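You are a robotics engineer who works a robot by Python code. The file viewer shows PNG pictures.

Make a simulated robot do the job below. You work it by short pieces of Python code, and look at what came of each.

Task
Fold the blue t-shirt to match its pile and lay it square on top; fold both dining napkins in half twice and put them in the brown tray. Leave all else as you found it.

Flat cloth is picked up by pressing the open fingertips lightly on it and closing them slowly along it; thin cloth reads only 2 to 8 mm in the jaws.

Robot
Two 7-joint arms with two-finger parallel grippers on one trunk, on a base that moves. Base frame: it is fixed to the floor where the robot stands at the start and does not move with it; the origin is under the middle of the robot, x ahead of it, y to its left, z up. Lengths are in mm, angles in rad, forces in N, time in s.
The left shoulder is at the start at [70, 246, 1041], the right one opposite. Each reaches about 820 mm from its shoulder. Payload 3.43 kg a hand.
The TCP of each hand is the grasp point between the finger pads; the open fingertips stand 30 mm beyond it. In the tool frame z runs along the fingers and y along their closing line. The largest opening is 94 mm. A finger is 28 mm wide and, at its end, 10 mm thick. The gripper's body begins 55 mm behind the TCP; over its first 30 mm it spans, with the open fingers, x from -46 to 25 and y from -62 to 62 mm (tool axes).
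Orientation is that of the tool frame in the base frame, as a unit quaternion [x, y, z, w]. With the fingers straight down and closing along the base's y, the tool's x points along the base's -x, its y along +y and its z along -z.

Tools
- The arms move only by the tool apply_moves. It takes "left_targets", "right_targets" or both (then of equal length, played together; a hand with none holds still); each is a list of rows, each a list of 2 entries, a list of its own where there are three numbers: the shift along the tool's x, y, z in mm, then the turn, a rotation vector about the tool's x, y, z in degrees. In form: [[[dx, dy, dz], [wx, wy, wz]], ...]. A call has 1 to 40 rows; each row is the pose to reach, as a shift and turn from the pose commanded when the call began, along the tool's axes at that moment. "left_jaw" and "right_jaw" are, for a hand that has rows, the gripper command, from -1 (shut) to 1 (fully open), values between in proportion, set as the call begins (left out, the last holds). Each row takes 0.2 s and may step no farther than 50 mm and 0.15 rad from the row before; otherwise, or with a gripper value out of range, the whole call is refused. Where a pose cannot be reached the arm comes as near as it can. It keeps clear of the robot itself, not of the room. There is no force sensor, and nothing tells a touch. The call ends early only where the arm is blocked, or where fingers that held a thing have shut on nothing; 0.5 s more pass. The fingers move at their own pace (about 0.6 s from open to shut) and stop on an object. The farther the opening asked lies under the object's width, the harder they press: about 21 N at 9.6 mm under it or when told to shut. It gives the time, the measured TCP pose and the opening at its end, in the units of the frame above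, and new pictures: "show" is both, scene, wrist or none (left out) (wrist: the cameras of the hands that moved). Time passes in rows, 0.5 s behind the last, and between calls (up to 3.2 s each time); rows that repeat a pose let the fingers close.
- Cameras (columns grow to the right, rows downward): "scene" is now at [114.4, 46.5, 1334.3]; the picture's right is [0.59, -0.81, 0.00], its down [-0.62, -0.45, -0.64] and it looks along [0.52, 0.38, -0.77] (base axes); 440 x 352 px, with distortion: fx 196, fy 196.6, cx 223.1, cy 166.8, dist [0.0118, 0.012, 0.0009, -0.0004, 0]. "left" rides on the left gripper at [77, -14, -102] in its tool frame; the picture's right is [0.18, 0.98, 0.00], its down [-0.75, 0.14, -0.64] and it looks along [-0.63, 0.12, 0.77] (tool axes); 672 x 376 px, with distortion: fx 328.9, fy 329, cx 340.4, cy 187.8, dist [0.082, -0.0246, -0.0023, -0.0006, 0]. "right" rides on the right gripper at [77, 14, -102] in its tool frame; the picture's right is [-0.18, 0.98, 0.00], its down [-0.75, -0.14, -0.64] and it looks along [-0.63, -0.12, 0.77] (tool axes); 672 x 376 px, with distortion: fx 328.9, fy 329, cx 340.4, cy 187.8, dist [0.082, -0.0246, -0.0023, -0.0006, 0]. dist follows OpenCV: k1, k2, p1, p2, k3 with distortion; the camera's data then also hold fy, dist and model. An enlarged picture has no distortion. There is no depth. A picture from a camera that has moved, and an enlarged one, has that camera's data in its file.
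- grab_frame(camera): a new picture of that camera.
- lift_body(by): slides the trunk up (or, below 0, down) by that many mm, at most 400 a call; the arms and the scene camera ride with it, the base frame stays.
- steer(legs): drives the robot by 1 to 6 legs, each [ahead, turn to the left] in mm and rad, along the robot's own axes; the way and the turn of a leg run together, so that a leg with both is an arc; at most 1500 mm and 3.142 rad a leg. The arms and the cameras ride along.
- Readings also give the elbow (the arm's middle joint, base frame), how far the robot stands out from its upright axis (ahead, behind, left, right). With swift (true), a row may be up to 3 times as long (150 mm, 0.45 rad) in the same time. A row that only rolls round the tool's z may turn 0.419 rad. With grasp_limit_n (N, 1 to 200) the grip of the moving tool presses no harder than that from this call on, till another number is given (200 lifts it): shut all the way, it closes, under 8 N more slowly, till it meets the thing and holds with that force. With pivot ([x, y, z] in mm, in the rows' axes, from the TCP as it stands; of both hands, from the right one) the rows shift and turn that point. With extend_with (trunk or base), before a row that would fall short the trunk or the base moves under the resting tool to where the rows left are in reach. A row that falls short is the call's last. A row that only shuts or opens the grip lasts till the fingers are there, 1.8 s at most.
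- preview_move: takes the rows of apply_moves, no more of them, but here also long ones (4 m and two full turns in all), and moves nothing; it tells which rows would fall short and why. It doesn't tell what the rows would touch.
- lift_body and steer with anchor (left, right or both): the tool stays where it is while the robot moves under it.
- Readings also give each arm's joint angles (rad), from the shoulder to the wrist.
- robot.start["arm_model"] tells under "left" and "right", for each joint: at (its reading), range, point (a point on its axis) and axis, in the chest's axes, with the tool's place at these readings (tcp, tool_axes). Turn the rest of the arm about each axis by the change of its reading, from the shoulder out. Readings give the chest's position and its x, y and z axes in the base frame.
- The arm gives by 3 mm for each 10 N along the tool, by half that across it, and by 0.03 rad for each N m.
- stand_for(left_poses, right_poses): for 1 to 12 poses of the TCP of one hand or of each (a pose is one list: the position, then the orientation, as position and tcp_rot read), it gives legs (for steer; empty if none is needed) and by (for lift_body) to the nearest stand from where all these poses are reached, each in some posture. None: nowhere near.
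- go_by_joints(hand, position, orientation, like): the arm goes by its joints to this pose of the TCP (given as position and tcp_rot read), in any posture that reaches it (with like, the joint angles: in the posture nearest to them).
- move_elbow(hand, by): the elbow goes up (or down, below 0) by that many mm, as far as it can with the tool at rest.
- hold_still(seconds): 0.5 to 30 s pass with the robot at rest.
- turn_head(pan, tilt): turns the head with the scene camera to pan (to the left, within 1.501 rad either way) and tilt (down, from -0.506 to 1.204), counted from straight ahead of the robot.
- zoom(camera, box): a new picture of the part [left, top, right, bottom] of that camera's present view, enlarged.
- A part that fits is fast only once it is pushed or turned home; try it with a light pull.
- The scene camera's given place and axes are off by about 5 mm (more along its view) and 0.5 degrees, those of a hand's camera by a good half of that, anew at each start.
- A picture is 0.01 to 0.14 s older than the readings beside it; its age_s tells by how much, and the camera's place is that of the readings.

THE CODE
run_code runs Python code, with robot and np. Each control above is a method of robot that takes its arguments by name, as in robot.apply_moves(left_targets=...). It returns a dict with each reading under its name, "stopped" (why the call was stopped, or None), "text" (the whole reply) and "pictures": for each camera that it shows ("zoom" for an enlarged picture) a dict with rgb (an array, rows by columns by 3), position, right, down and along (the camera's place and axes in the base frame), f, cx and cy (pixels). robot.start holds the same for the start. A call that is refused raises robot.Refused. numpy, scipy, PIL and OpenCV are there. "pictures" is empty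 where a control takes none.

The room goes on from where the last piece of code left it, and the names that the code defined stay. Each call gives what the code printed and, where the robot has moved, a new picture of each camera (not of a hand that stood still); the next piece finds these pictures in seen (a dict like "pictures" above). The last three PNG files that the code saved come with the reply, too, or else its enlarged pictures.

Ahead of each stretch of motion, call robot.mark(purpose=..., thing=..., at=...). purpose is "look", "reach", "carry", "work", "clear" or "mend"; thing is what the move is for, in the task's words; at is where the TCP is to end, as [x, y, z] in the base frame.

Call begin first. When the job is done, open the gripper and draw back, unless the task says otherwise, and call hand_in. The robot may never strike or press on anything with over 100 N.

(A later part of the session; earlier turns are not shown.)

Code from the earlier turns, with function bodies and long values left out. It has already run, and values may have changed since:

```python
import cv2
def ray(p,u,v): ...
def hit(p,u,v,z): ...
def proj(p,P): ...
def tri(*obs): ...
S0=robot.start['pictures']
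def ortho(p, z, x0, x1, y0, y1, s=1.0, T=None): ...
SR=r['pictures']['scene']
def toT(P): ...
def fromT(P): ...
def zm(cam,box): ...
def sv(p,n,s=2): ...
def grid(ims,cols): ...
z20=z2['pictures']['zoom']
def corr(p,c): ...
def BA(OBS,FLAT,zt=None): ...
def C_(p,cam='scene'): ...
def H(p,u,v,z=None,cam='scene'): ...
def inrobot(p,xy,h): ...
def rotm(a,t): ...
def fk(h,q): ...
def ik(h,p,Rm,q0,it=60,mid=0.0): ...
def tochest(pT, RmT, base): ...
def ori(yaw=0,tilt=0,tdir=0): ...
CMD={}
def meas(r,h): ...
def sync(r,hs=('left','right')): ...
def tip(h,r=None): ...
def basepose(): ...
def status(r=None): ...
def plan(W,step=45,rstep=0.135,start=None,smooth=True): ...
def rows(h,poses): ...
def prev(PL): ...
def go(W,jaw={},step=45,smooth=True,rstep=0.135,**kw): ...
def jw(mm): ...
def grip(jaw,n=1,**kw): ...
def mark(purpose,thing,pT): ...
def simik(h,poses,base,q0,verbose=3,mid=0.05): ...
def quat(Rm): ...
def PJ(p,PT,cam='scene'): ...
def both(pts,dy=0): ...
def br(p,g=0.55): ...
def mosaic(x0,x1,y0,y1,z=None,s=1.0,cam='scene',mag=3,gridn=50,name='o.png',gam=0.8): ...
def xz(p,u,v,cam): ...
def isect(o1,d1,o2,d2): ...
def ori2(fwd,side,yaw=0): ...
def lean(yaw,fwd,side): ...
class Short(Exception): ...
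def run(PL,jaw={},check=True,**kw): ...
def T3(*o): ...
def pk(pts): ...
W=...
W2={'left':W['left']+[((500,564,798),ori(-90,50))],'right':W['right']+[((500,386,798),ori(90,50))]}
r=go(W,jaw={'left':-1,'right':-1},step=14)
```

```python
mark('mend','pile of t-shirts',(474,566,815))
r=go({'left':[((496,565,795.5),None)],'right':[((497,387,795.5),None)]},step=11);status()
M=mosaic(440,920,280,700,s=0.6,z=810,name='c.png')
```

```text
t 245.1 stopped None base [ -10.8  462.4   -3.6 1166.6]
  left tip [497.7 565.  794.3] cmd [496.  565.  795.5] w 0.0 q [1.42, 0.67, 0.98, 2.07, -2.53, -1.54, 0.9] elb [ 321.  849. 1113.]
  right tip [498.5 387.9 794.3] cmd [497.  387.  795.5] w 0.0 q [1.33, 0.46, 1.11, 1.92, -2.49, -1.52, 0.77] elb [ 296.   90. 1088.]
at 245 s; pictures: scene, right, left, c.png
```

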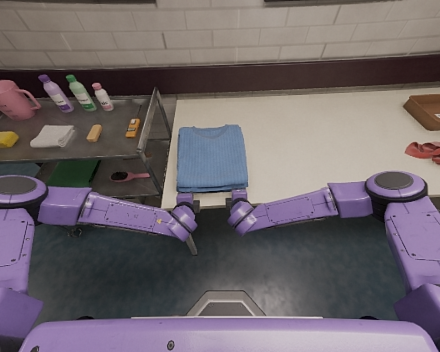

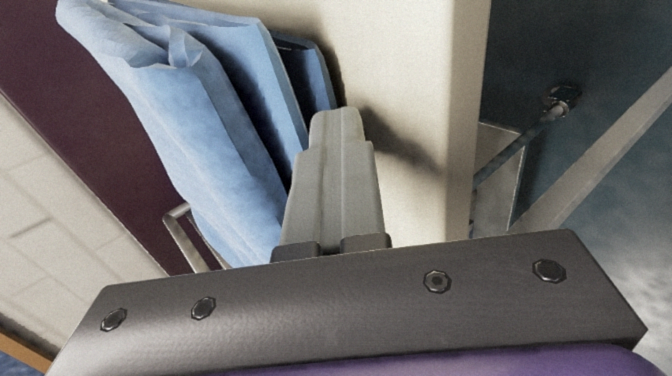

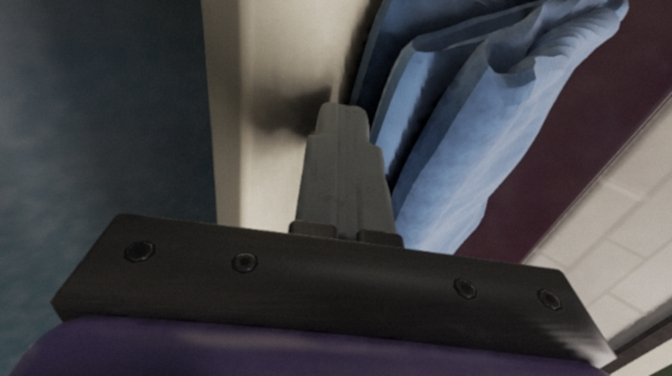

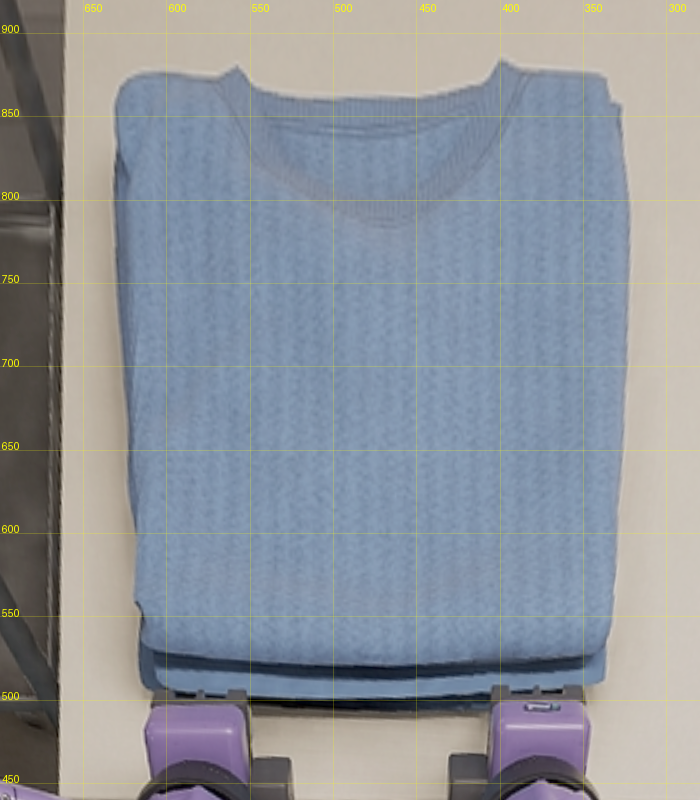

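```python
ZA=zm('left',[370,0,672,250]);ZB=zm('right',[40,0,342,250])
mark('clear','pile of t-shirts',(480,600,905))
r=go({'left':[((480,568,803),ori(-90,46)),((486,590,860),ori(-90,30)),((530,600,885),ori(-90,12))],'right':[((481,384,803),ori(90,46)),((486,362,860),ori(90,30)),((530,354,885),ori(90,12))]},step=[15,30,35]);status()
ZC=zm('scene',[165,115,265,200]);sv(br(ZC,.8),'a.png',2.3)
sv(grid([br(ZA,.7)[::-1,::-1],br(ZB,1)[::-1,::-1]],2),'b.png',1.1)
```

```text
t 247.4 stopped None base [ -11.3  462.3   -3.6 1165.9]
  left tip [531.7 599.9 883.9] cmd [530. 600. 885.] w 0.0 q [1.75, 0.76, 1.17, 1.82, -1.31, -1.4, -0.02] elb [ 312.  869. 1195.]
  right tip [531.7 354.2 883.5] cmd [530. 354. 885.] w 0.0 q [1.59, 0.5, 1.36, 1.64, -1.31, -1.52, -0.01] elb [ 304.   82. 1166.]
at 247 s; pictures: scene, right, left, a.png, b.png
```

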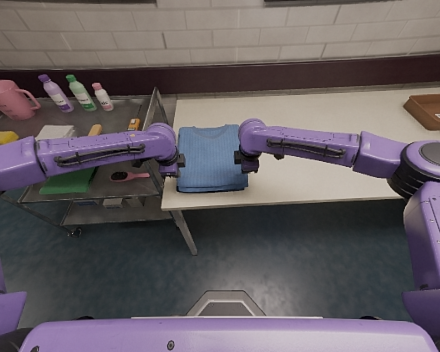

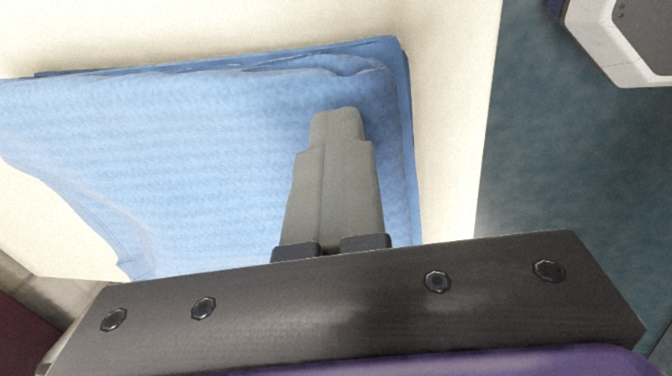

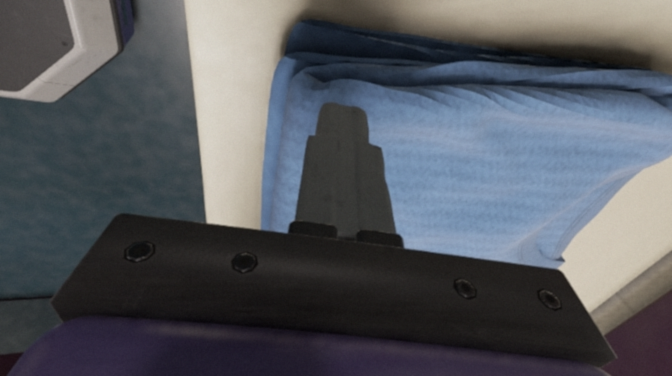

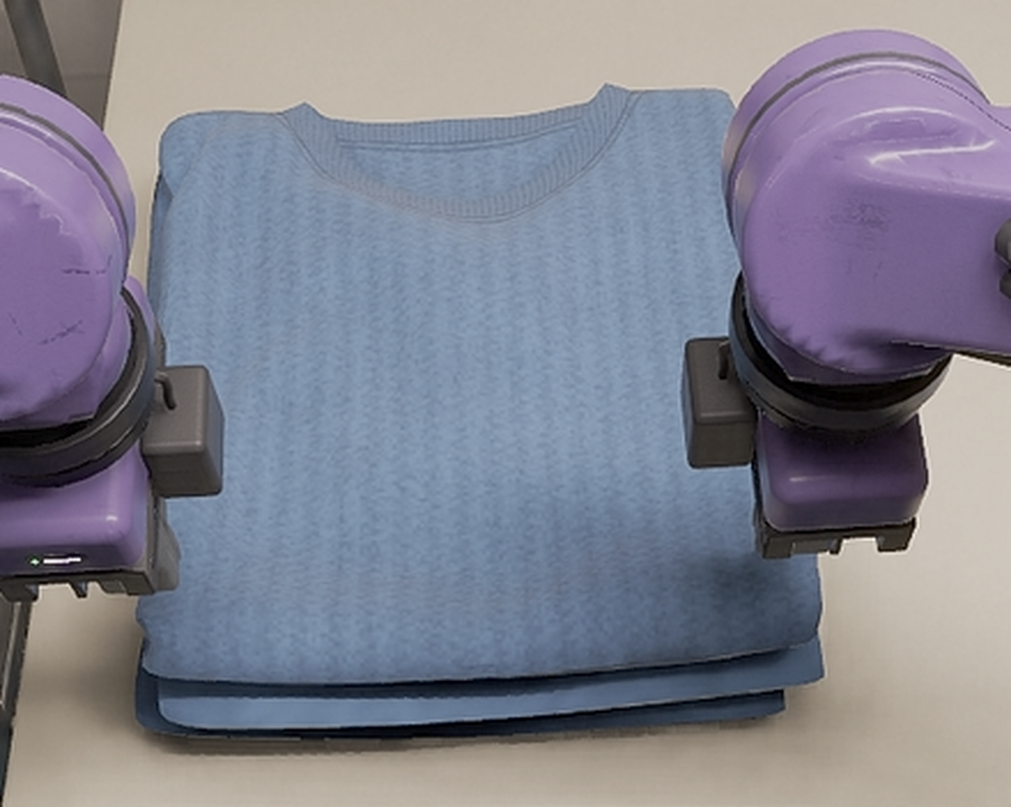

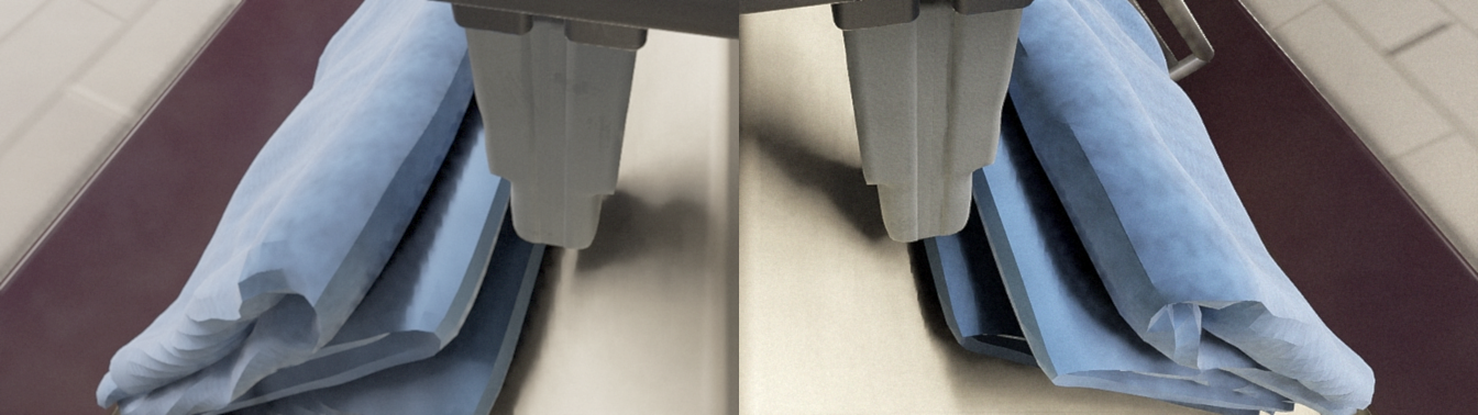

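```python
k=1/2.3
print('tip R',T3((ZC,'scene',607*k,84*k),(seen['left'],'left',565,261)))
print('tip L?',T3((ZC,'scene',304*k,102*k),(seen['right'],'right',116,264)),T3((ZC,'scene',607*k,84*k),(seen['right'],'right',116,264)))
def tiles(cam,boxes): return [(C_(zm(cam,b),cam)) for b in boxes]
TL=C_(zm('left',[340,40,672,270]),'left');TR=C_(zm('right',[0,50,330,285]),'right');TS=C_(zm('scene',[172,120,252,184]))
from scipy.ndimage import gaussian_filter as gf
def samp(p,X,Y,z):
    w=proj(p,fromT(np.stack([X.ravel(),Y.ravel(),np.full(X.size,z)],1)))
    g=p['rgb'].astype(np.float32).mean(2)
    return cv2.remap(g,*[w[:,i].reshape(X.shape).astype(np.float32) for i in(0,1)],cv2.INTER_LINEAR)
def sweep(ps,x,y,zs,r=22):
    X,Y=np.meshgrid(np.arange(x-r,x+r,1.),np.arange(y-r,y+r,1.),indexing='ij');sc=[]
    for z in zs:
        I=[samp(p,X,Y,z) for p in ps];I=[gf(i,1.0)-gf(i,6) for i in I];I=[(i-i.mean())/(i.std()+1e-6) for i in I]
        sc.append(np.mean([(I[a]*I[b]).mean() for a in range(len(I)) for b in range(a)]))
    i=int(np.argmax(sc));return int(zs[i]),round(float(sc[i]),2)
for x in (620,670,720,770):
    print(x,[sweep([TL,TR],x,y,np.arange(815,885,1.)) for y in (540,510,477,445,415)])
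```

```text
tip R (array([864.6, 400.2, 824.9]), [0.4, 0.4])
tip L? (array([862.1, 555.6, 825. ]), [0.3, 0.3]) (array([705.8, 419.2, 928.4]), [24.9, 24.9])
620 [(845, 0.17), (871, 0.09), (871, 0.13), (860, 0.05), (837, 0.25)]
670 [(850, 0.25), (859, 0.23), (821, 0.28), (872, 0.21), (848, 0.32)]
720 [(838, 0.22), (837, 0.21), (844, 0.34), (851, 0.23), (852, 0.32)]
770 [(816, 0.5), (815, 0.45), (855, 0.58), (815, 0.26), (841, 0.15)]
at 247 s; pictures: 558_zoom.png, 559_zoom.png, 560_zoom.png
```

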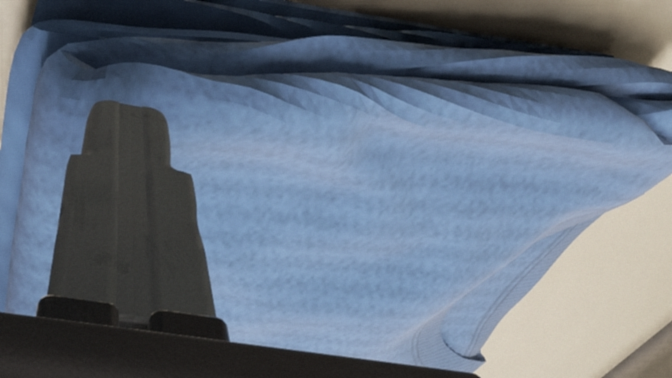

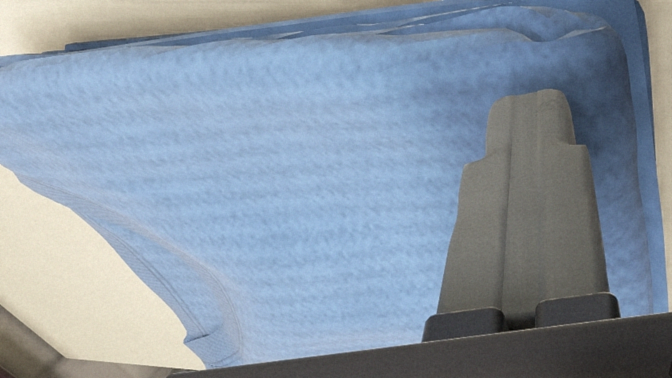

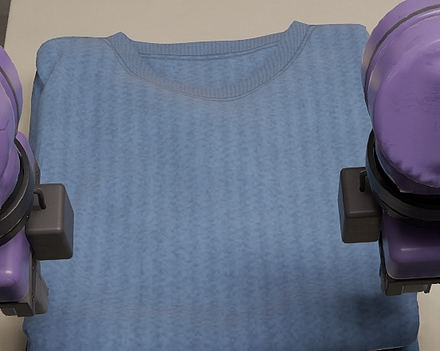

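```python
mark('work','folded blue t-shirt',(770,558,862))
r=robot.steer(legs=[[200,0.0]]);sync(r);status()
W={'left':[((772,560,880),ori(-90,0)),((772,558,850),None),((772,558,831),None)],'right':[((772,394,880),ori(90,0)),((772,396,850),None),((772,396,831),None)]}
r=go(W,jaw={'left':jw(70),'right':jw(70)},step=[30,15,8]);status()
W={'left':[((772,560,880),None),((745,590,905),None)],'right':[((772,394,880),None),((745,364,905),None)]}
mark('clear','folded blue t-shirt',(745,590,935))
r=go(W,step=[22,35]);status()
TL=C_(zm('left',[200,20,600,250]),'left');TR=C_(zm('right',[80,20,480,250]),'right')
M=mosaic(440,920,280,700,s=0.6,z=835,name='c.png')
sv(grid([TL['rgb'],TR['rgb']],2),'b.png',1.1)
```

```text
t 249.4 stopped None base [ 189.9  449.9   -3.5 1165.8]
  left tip [732.1 588.6 882.8] cmd [732.1 588.6 882.8] w 0.0 q [1.75, 0.76, 1.17, 1.82, -1.31, -1.4, -0.02] elb [ 510.  858. 1195.]
  right tip [733.  342.9 882. ] cmd [733.  342.9 882. ] w 0.0 q [1.59, 0.5, 1.36, 1.64, -1.31, -1.52, -0.02] elb [ 503.   70. 1165.]
t 251.4 stopped None base [ 187.9  450.1   -3.5 1166.8]
  left tip [770.6 558.2 832. ] cmd [772. 558. 831.] w 70.4 q [1.59, 0.48, 1.2, 1.33, -1.05, -1.45, -0.26] elb [ 549.  785. 1162.]
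  right tip [770.9 396.  832.7] cmd [772. 396. 831.] w 70.4 q [1.45, 0.13, 1.4, 1.02, -1.1, -1.61, -0.25] elb [ 530.  174. 1127.]
t 253.6 stopped None base [ 188.1  449.9   -3.5 1165.8]
  left tip [741.9 589.6 906.4] cmd [745. 590. 905.] w 70.4 q [1.77, 0.67, 1.2, 1.59, -0.95, -1.58, -0.17] elb [ 524.  834. 1203.]
  right tip [742.3 364.3 907. ] cmd [745. 364. 905.] w 70.4 q [1.62, 0.33, 1.39, 1.34, -0.97, -1.71, -0.11] elb [ 521.  115. 1174.]
at 254 s; pictures: scene, right, left, c.png, b.png
```

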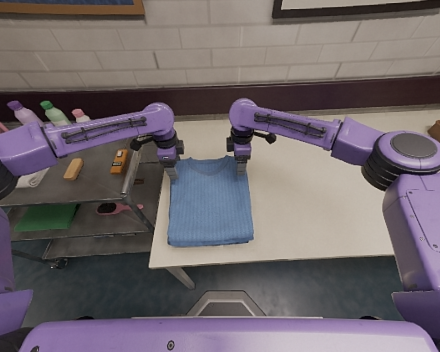

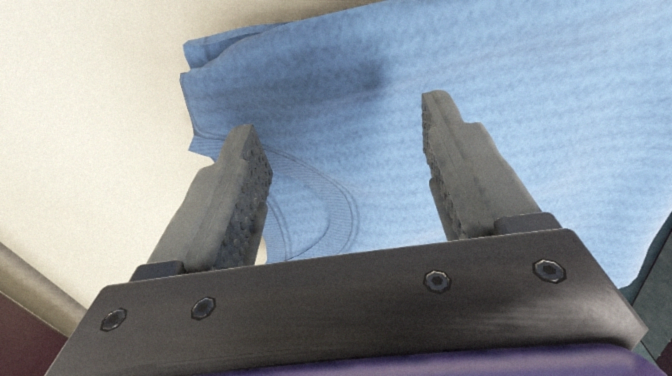

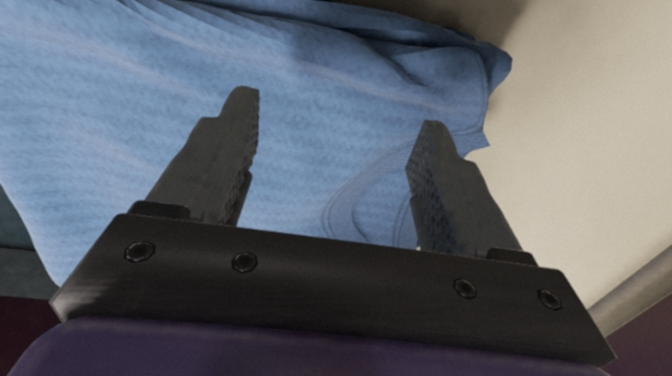

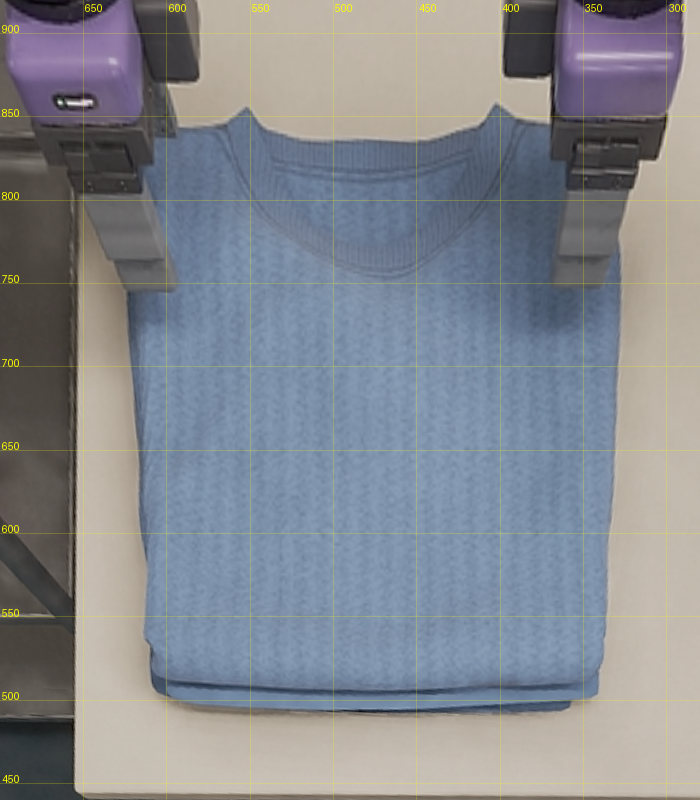

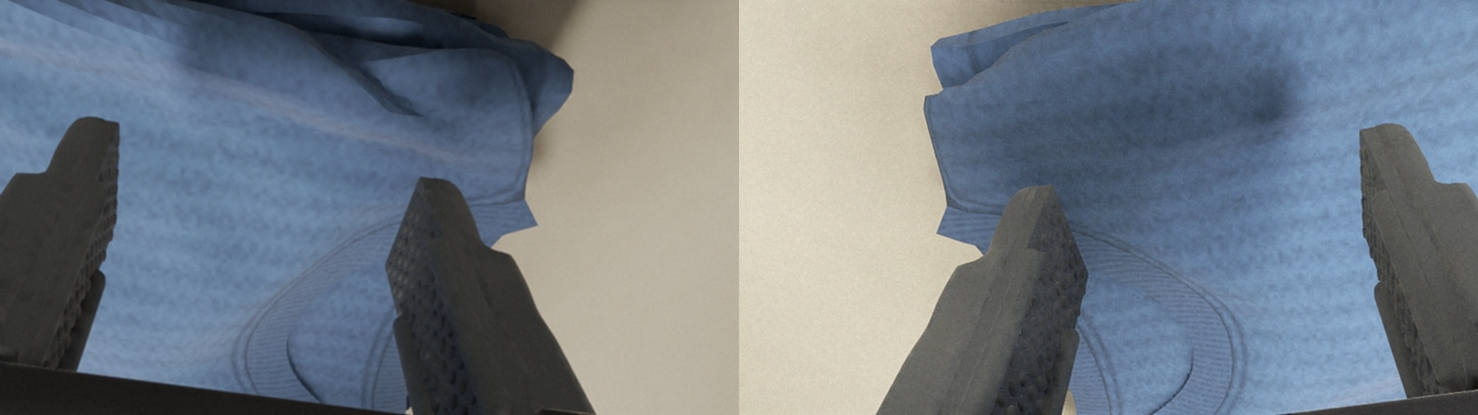

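```python
j=1/1.1
def T2(*o):
    X,e=tri(*o);return toT(X),e
print('neck bottom',T2((TL,236*j,352*j),(TR,506*j,345*j)))
for zz in (815,825,835): print(zz,'hemL',toT(hit(TL,573*j,80*j,zz)),'hemR',toT(hit(TR,193*j,45*j,zz)),'tipL',toT(hit(TL,537*j,225*j,zz)))
ZS=zm('scene',[150,140,280,255]);sv(br(ZS,.8),'a.png',2.2)
```

```text
neck bottom (array([749.1, 473.6, 844. ]), [0.4, 0.4])
815 hemL [853.6 607.1 815. ] hemR [838.2 335.4 815. ] tipL [870.  545.9 815. ]
825 hemL [847.9 609.7 825. ] hemR [833.2 333.2 825. ] tipL [863.6 551.3 825. ]
835 hemL [842.2 612.4 835. ] hemR [828.3 331.1 835. ] tipL [857.2 556.6 835. ]
at 254 s; pictures: a.png
```

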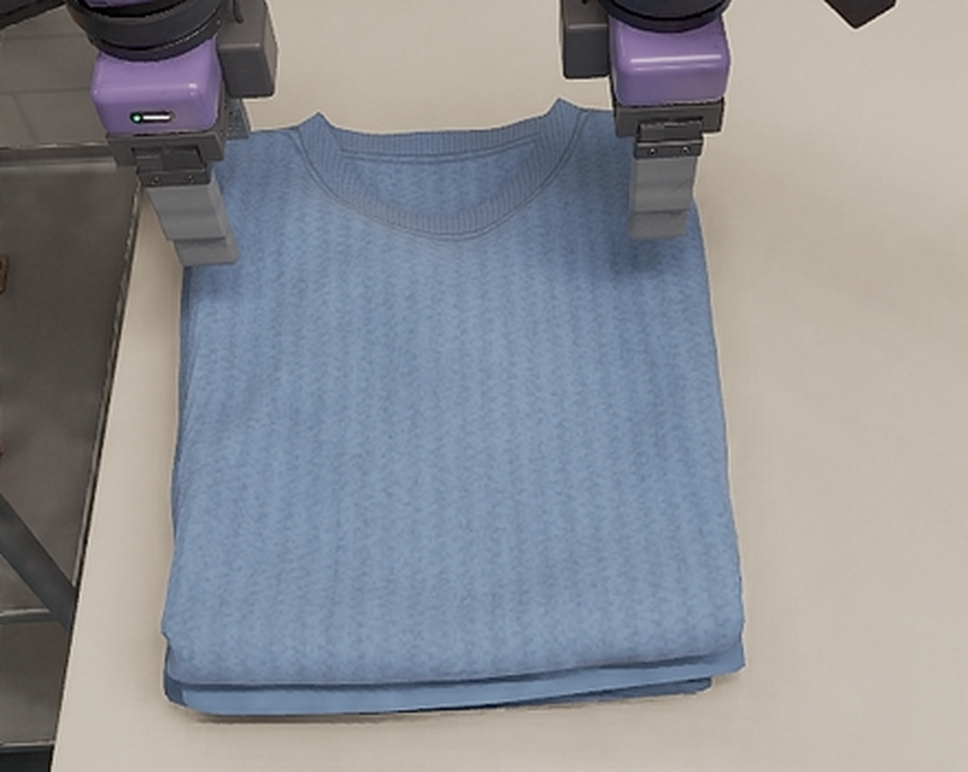

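```python
mark('reach','red napkin',(600,-400,990))
r=go({'left':[((600,660,965),ori(-45,0))],'right':[((575,190,965),ori(45,0))]},step=45,jaw={'left':jw(44),'right':jw(44)})
r=robot.steer(legs=[[0,-1.53],[610,0],[0,1.59]]);sync(r);status()
r=robot.turn_head(pan=-0.45,tilt=0.95)
M=mosaic(430,1150,-1080,-300,s=0.8,z=790)
```

```text
t 266.7 stopped None base [ 151.7 -179.1   -4.  1164.9]
  left tip [562.9  26.8 966.1] cmd [562.9  26.8 966.1] w 43.4 q [2.17, 1.15, 1.01, 2.25, -0.88, -1.71, 0.82] elb [ 382.  307. 1231.]
  right tip [ 533.3 -442.8  966.7] cmd [ 533.3 -442.8  966.7] w 44.6 q [1.96, 1.19, 1.23, 2.23, -0.88, -1.81, 0.74] elb [ 313. -695. 1207.]
at 268 s; pictures: scene, right, left, o.png
```

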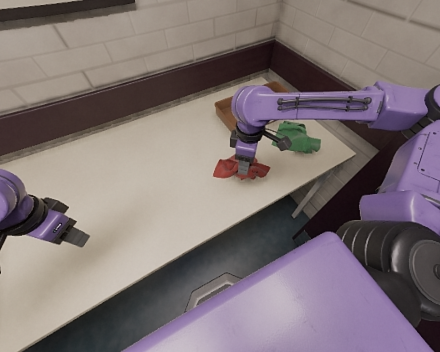

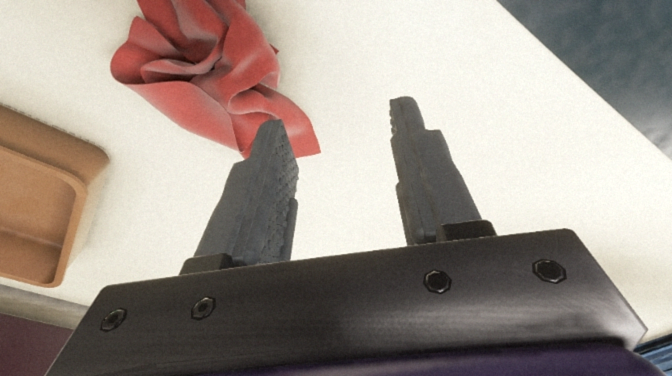

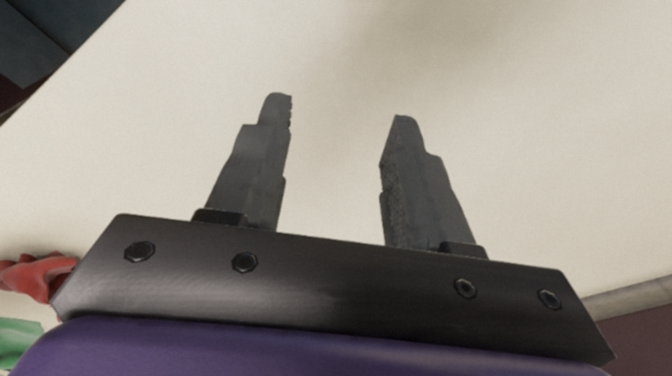

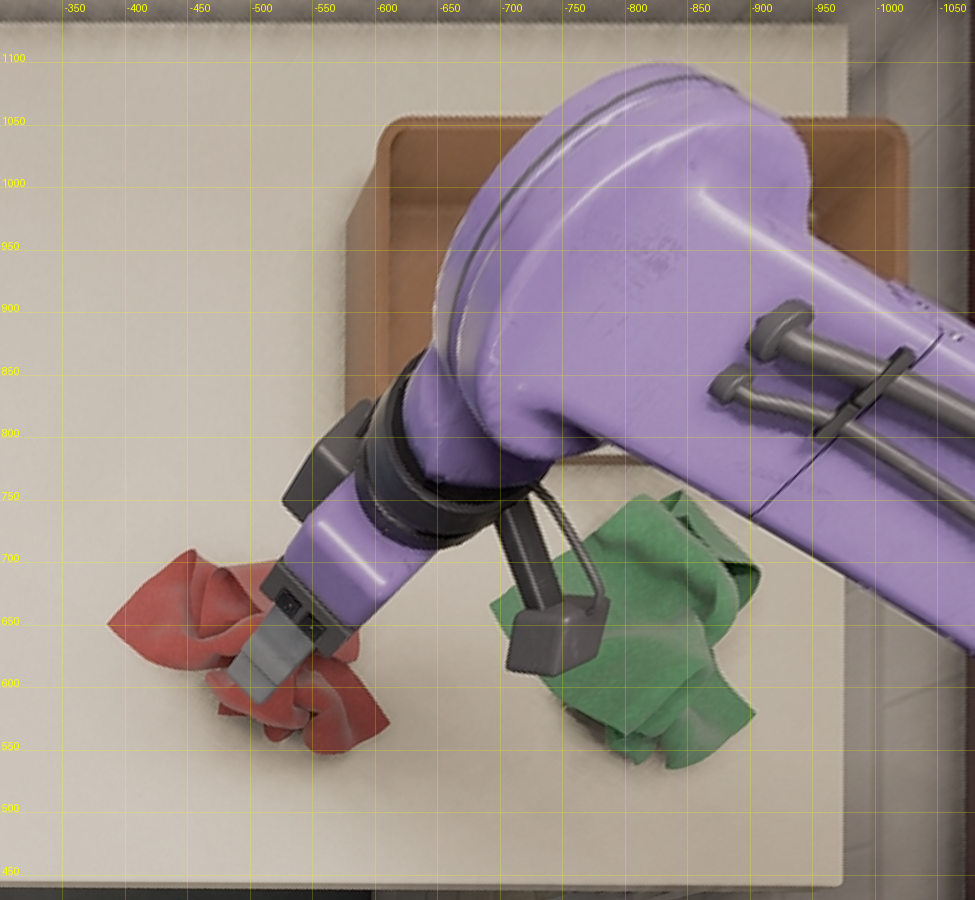

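```python
def hity(p,u,v,y,cam='scene'):
    o,d=ray(C_(p,cam),u,v);o,d=toT(o),toT(d);return o+d*(y-o[1])/d[1]
print('handle top',hity(SR,192,42,-790),hity(SR,199,41,-850),'door edge',hity(SR,167,5,-850),'low',hity(S0['scene'],420,192,-790))
a=zm('right',[90,0,350,170]);sv(br(a,1.2)[::-1,::-1],'a.png',1.5)
b_=zm('scene',[205,140,285,195]);sv(br(b_,.8),'b.png',2)
sv(br(z20,.8)[150:280,30:230],'c.png',4.5)
```

```text
handle top [ 284.6 -790.  1204. ] [ 280.5 -850.  1195.2] door edge [ 373.1 -850.  1283.9] low [ 337.1 -790.   738.6]
at 268 s; pictures: a.png, b.png, c.png
```

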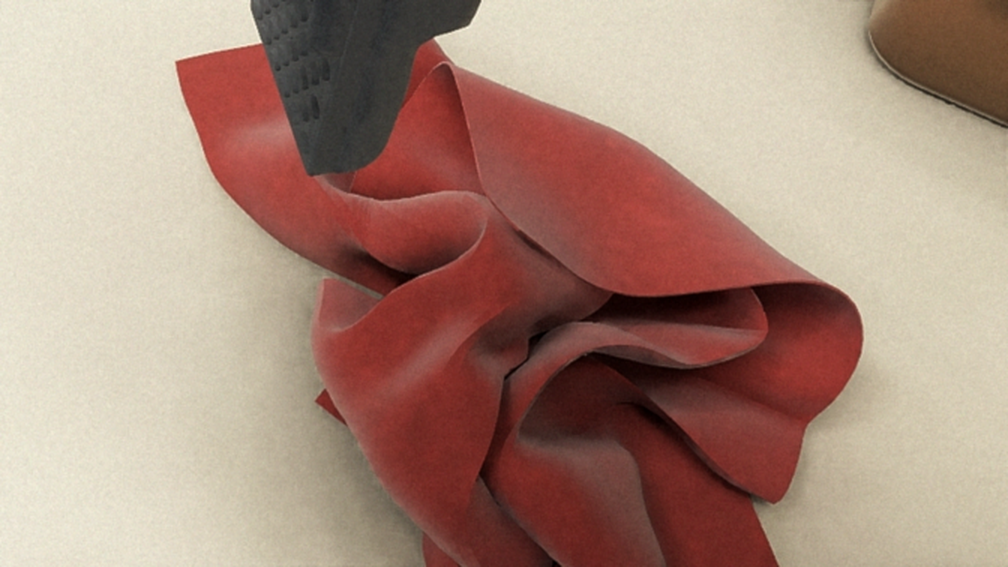

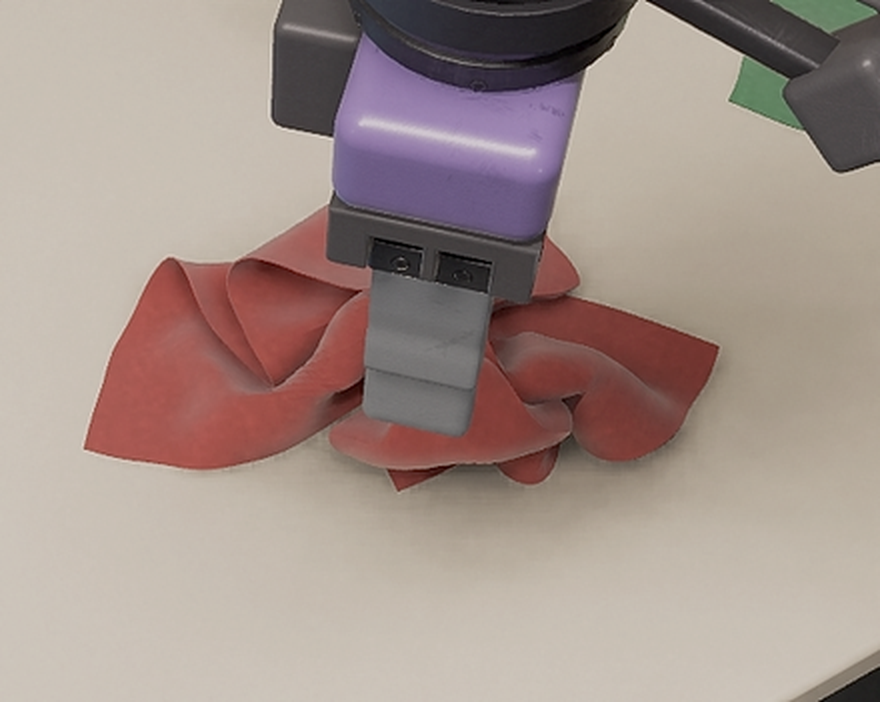

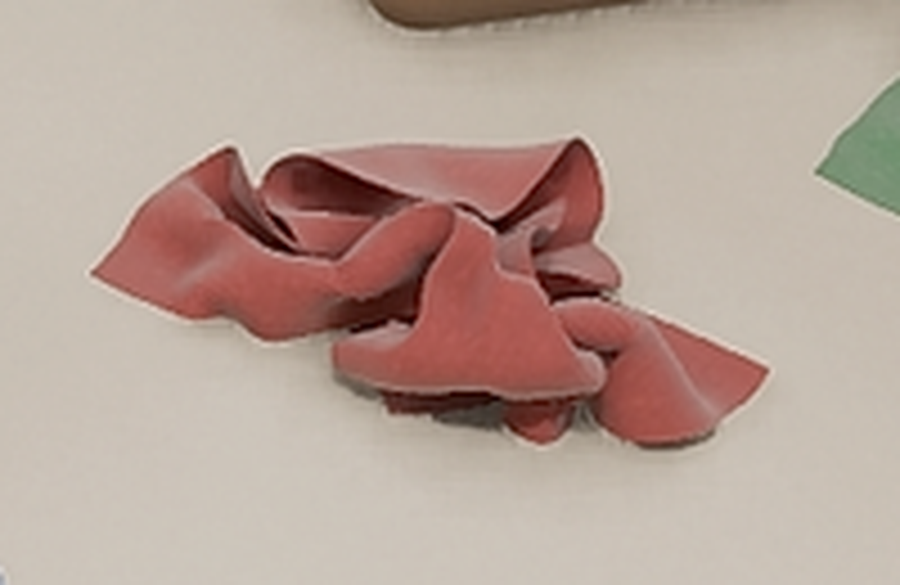

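```python
B_=mosaic(600,730,-490,-360,z=782,s=0.25,cam='right',mag=3,gridn=20,name='b.png')
A_=mosaic(600,730,-490,-360,z=782,s=0.25,cam='scene',mag=5,gridn=20,name='a.png')
Zg=zm('scene',[262,110,332,166]);sv(br(Zg,.8),'c.png',2)
```

```text
at 268 s; pictures: b.png, a.png, c.png
```

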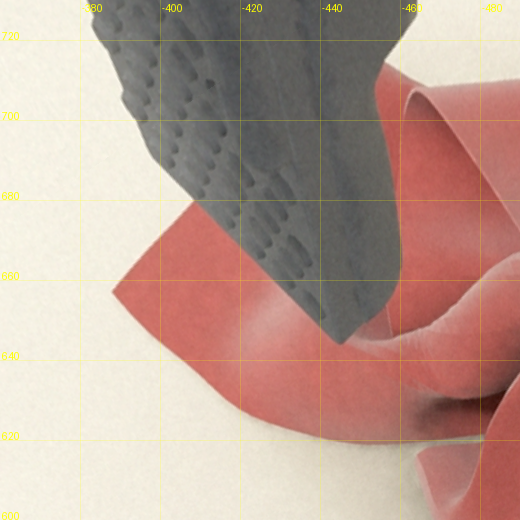

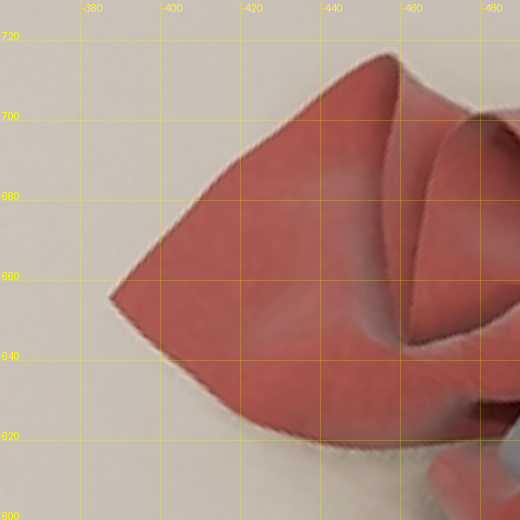

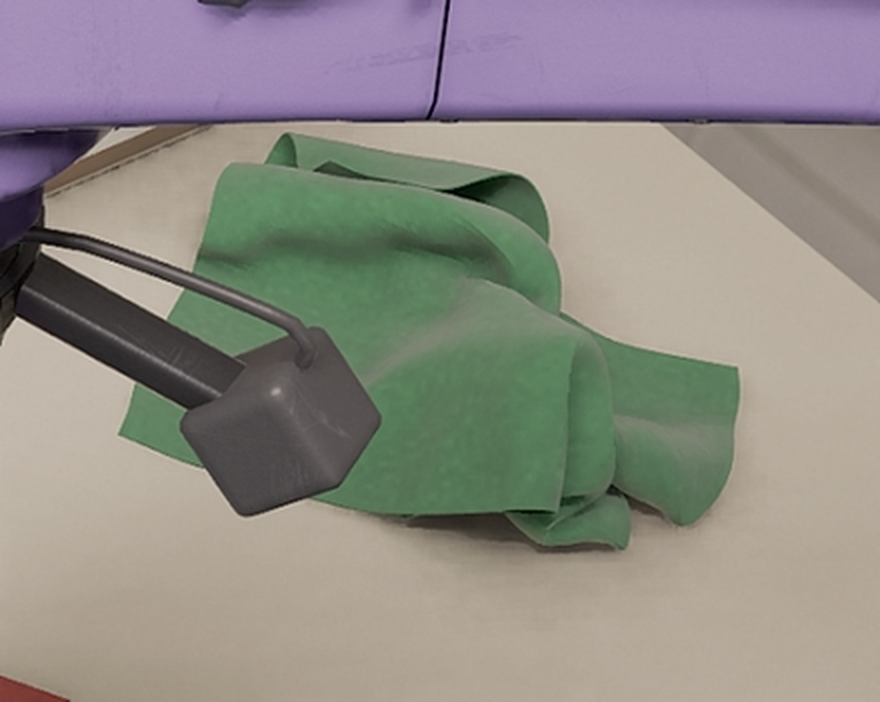

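```python
oA=ori(-44,30,-43)
mark('reach','red napkin corner',(646,-413,812))
W={'left':[((620,-250,900),ori(-44,20,-43)),((655,-421,825),oA),((657,-423,799),None),((657,-423,786.5),None)],
   'right':[((690,-540,1000),ori(45,10)),((740,-570,1000),ori(45,15)),((740,-570,1000),None),((740,-570,1000),None)]}
r=go(W,jaw={'left':jw(34)},step=[45,40,18,7]);status()
mark('work','red napkin corner',(646,-413,812))
r=grip({'left':-1});status()
a=zm('left',[220,20,460,200]);sv(a,'a.png',1.2)
```

```text
t 272.0 stopped None base [ 151.4 -178.8   -4.1 1164.3]
  left tip [ 657.  -423.9  788.6] cmd [ 657.  -423.   786.5] w 34.4 q [1.46, -0.24, 1.09, 1.11, -1.7, -0.87, 1.18] elb [ 502.  -53. 1121.]
  right tip [ 740.7 -570.   999.5] cmd [ 740. -570. 1000.] w 44.6 q [1.83, 1.0, 1.35, 1.48, -1.06, -1.6, 0.09] elb [ 363. -670. 1204.]
t 273.1 stopped None base [ 151.1 -178.5   -4.1 1164.3]
  left tip [ 656.6 -423.7  788.5] cmd [ 657.  -423.   786.5] w 1.6 q [1.47, -0.25, 1.09, 1.11, -1.7, -0.87, 1.18] elb [ 503.  -54. 1122.]
  right tip [ 740.4 -569.7  999.8] cmd [ 740. -570. 1000.] w 44.6 q [1.83, 1.0, 1.35, 1.48, -1.06, -1.6, 0.09] elb [ 363. -670. 1204.]
at 273 s; pictures: scene, right, left, a.png
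```

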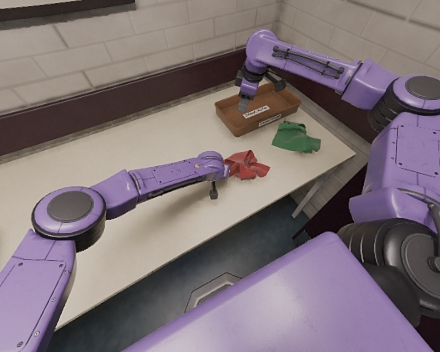

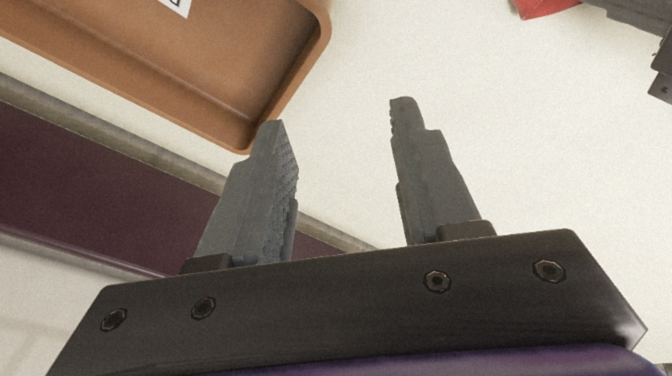

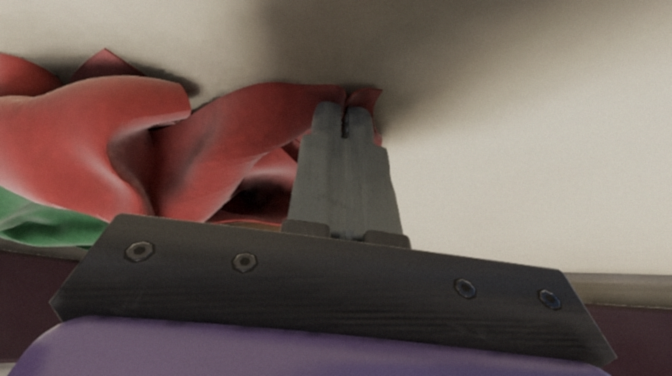

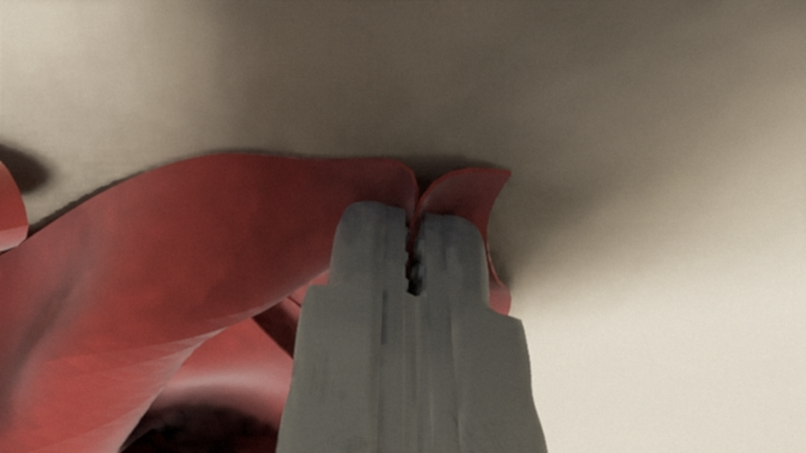

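```python
mark('work','red napkin',(640,-70,1335))
W={'left':[((652,-412,830),oA),((645,-300,1050),ori(-65,25,-65)),((640,-90,1310),ori(-90,30,-90))],
   'right':[((740,-570,1000),None),((720,-560,1000),ori(65,15,45)),((640,-400,960),ori(90,45,90))]}
r=go(W,step=[22,40,40]);status()
r=robot.turn_head(pan=0.0,tilt=0.75)
```

```text
t 277.1 stopped None base [ 151.9 -178.8   -4.1 1165. ]
  left tip [ 639.9  -90.  1310.2] cmd [ 640.  -90. 1310.] w 1.6 q [2.16, 0.7, 1.73, 1.35, -0.1, -2.17, 0.2] elb [ 448.  211. 1303.]
  right tip [ 640.9 -399.5  959.1] cmd [ 640. -400.  960.] w 44.6 q [1.5, 1.13, 1.52, 1.7, -0.49, -1.35, -0.9] elb [ 335. -689. 1153.]
at 278 s; pictures: scene, right, left
```

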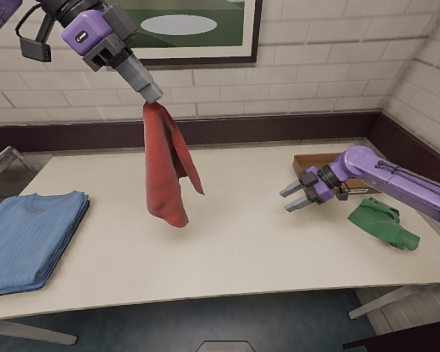

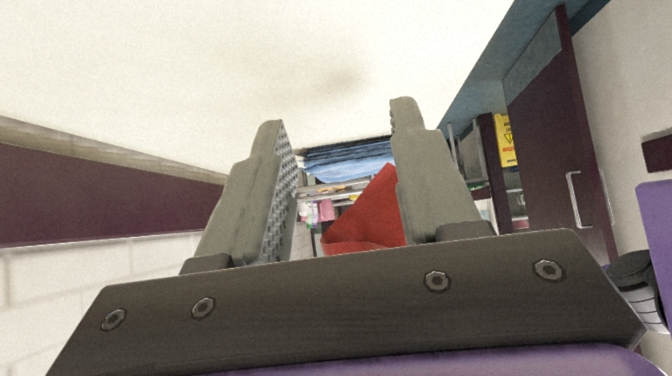

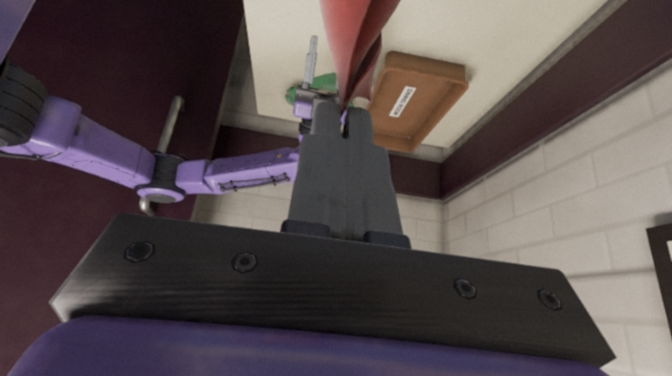

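```python
N1=zm('scene',[110,90,250,235]);sv(br(N1,.8),'a.png',2.3)
N1R=zm('right',[290,130,450,270]);sv(br(N1R,1)[::-1,::-1],'b.png',1.3)
k=1/2.3
print('bottom',T3((seen['scene'],'scene',187,222),(seen['right'],'right',390,163)),T3((seen['scene'],'scene',182,227),(seen['right'],'right',390,163)))
o,d=ray(C_(seen['scene']),204,194);o,d=toT(o),toT(d)
for x in (560,600,640,680): 
    P=o+d*(x-o[0])/d[0];print(P,np.linalg.norm(P-tip('left')))
```

```text
bottom (array([610.3, -94.3, 929.4]), [0.7, 0.7]) (array([604.7, -78. , 923.8]), [5.2, 5.2])
[ 560.  -160.1 1124.6] 213.87045333395622
[ 600.  -156.5 1074.5] 248.1751335441084
[ 640.  -153.  1024.4] 292.73170294068404
[ 680.  -149.4  974.2] 343.57448944882753
at 280 s; pictures: a.png, b.png
```

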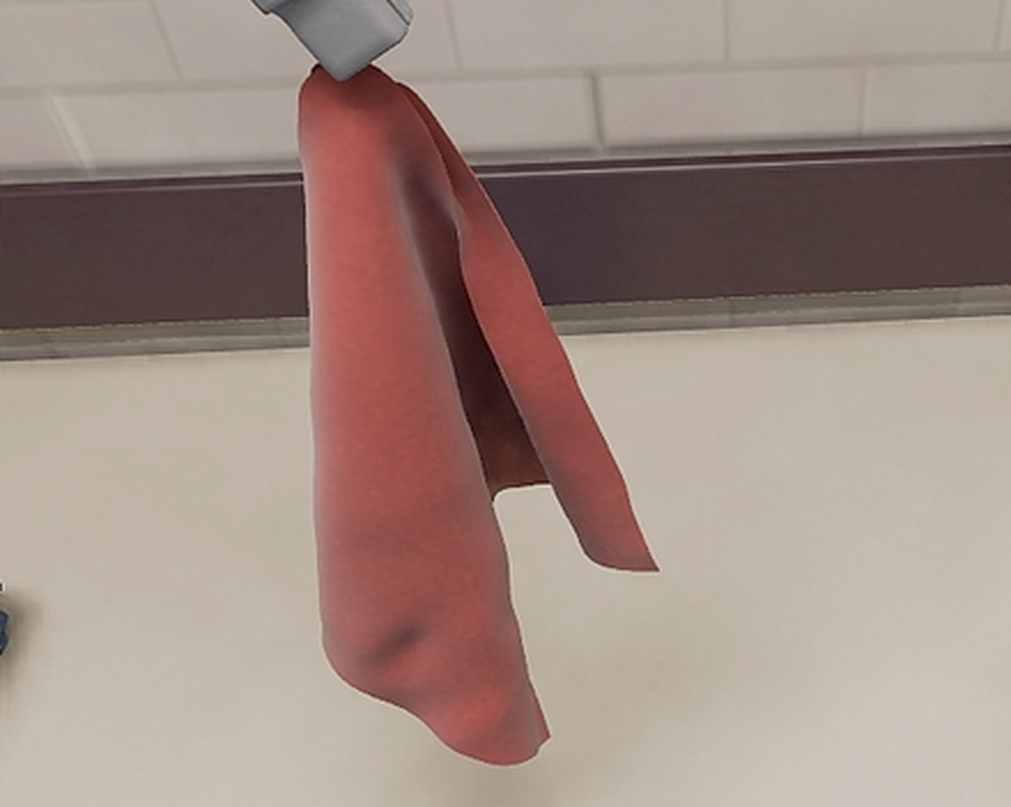

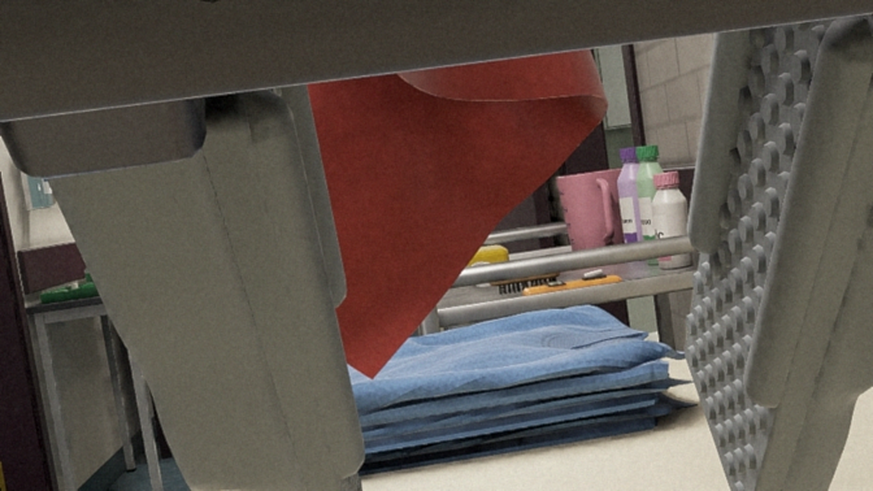

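```python
mark('reach','red napkin second corner',(636,-250,1048))
r=go({'right':[((636,-222,1046),ori(90,86,90))]},jaw={'right':jw(60)},step=40);status()
N2=zm('scene',[170,150,240,215]);N2R=zm('right',[220,0,460,200]);sv(br(N2,.8),'a.png',2);sv(br(N2R,1),'b.png',1.3)
```

```text
t 282.2 stopped None base [ 151.5 -178.7   -4.1 1166. ]
  left tip [ 639.9  -90.2 1310.5] cmd [ 640.  -90. 1310.] w 1.6 q [2.16, 0.7, 1.73, 1.35, -0.1, -2.17, 0.2] elb [ 448.  211. 1304.]
  right tip [ 637.4 -221.7 1045.7] cmd [ 636. -222. 1046.] w 60.5 q [1.17, 0.9, 1.77, 1.76, -0.04, -0.93, -1.36] elb [ 377. -652. 1093.]
at 282 s; pictures: scene, right, a.png, b.png
```

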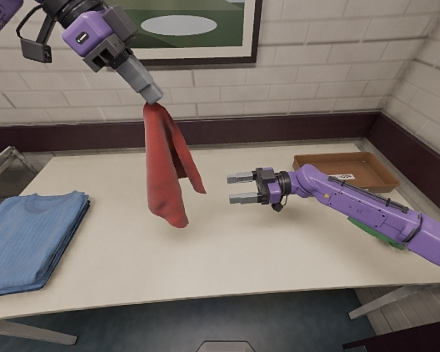

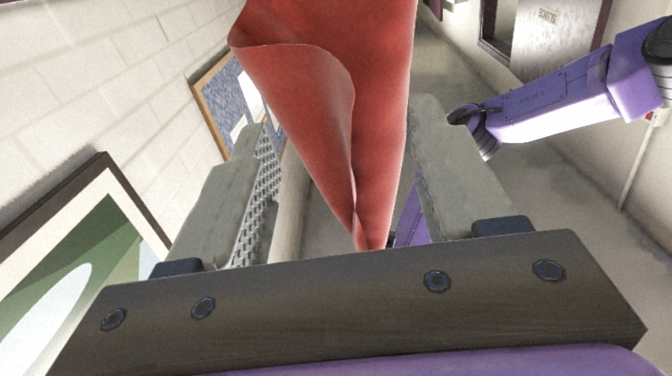

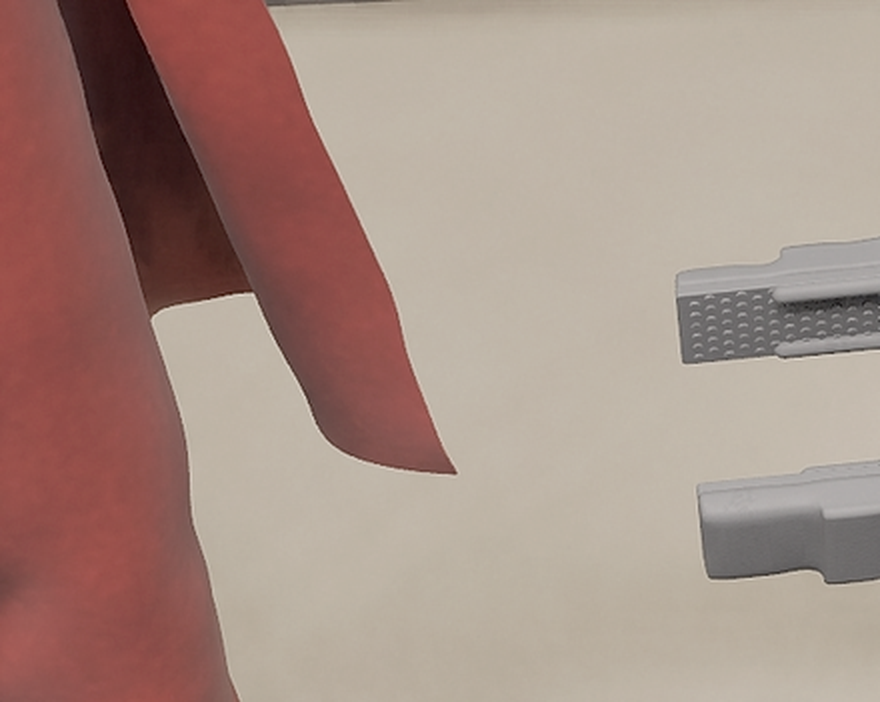

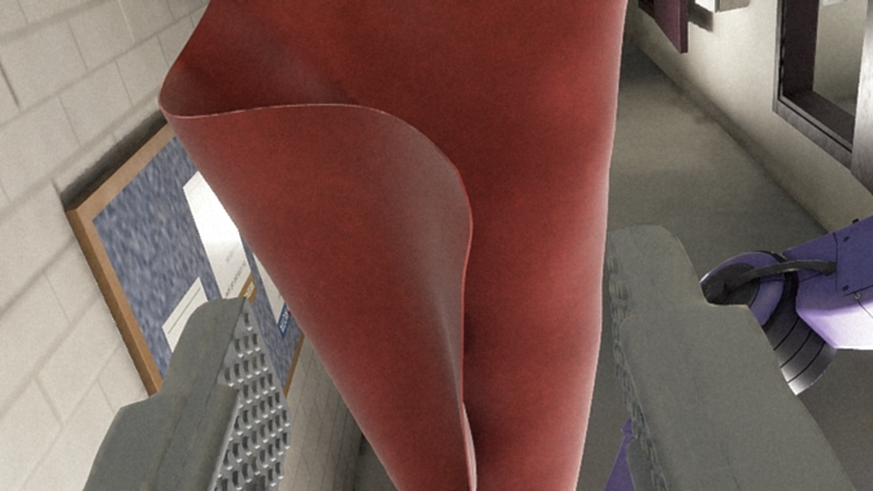

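```python
j=1/1.3
for uv in [(458,170),(470,205),(440,148)]: print(uv,T3((N2,'scene',457/2,473/2),(N2R,'right',uv[0]*j,uv[1]*j)))
def curve_match(pa,ca,ptsa,pb,cb,ptsb):
    B=np.array(ptsb,float);t=np.linspace(0,len(B)-1,80);B=np.stack([np.interp(t,np.arange(len(B)),B[:,i]) for i in(0,1)],1)
    for a in ptsa:
        res=[T3((pa,ca,*a),(pb,cb,*b)) for b in B];i=int(np.argmin([x[1][0] for x in res]));print(a,res[i])
print('low edge');curve_match(N2,'scene',[(200,235),(180,230),(163,218)],N2R,'right',np.array([(458,170),(430,140),(390,113),(350,104),(280,106)])*j)
print('side edge');curve_match(N2,'scene',[(215,205),(204,175),(194,140)],N2R,'right',np.array([(460,175),(471,220),(465,300),(463,400)])*j)
```

```text
(458, 170) (array([ 631.9, -161.2, 1036.3]), [0.6, 0.6])
(470, 205) (array([ 628.9, -162. , 1043.3]), [2.7, 2.7])
(440, 148) (array([ 635.6, -160.8, 1031. ]), [0.2, 0.2])
low edge
(200, 235) (array([ 637.7, -146.2, 1032.3]), [1.0, 1.0])
(180, 230) (array([ 637.9, -136.1, 1036.6]), [0.6, 0.6])
(163, 218) (array([ 653.2, -125.7, 1027.7]), [0.0, 0.0])
side edge
(215, 205) (array([ 633.5, -155.8, 1059.2]), [0.1, 0.1])
(204, 175) (array([ 637.6, -151.7, 1077.7]), [0.1, 0.1])
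(194, 140) (array([ 641.6, -148.4, 1098.6]), [0.1, 0.1])
at 282 s; pictures: none, as the robot has not moved
```

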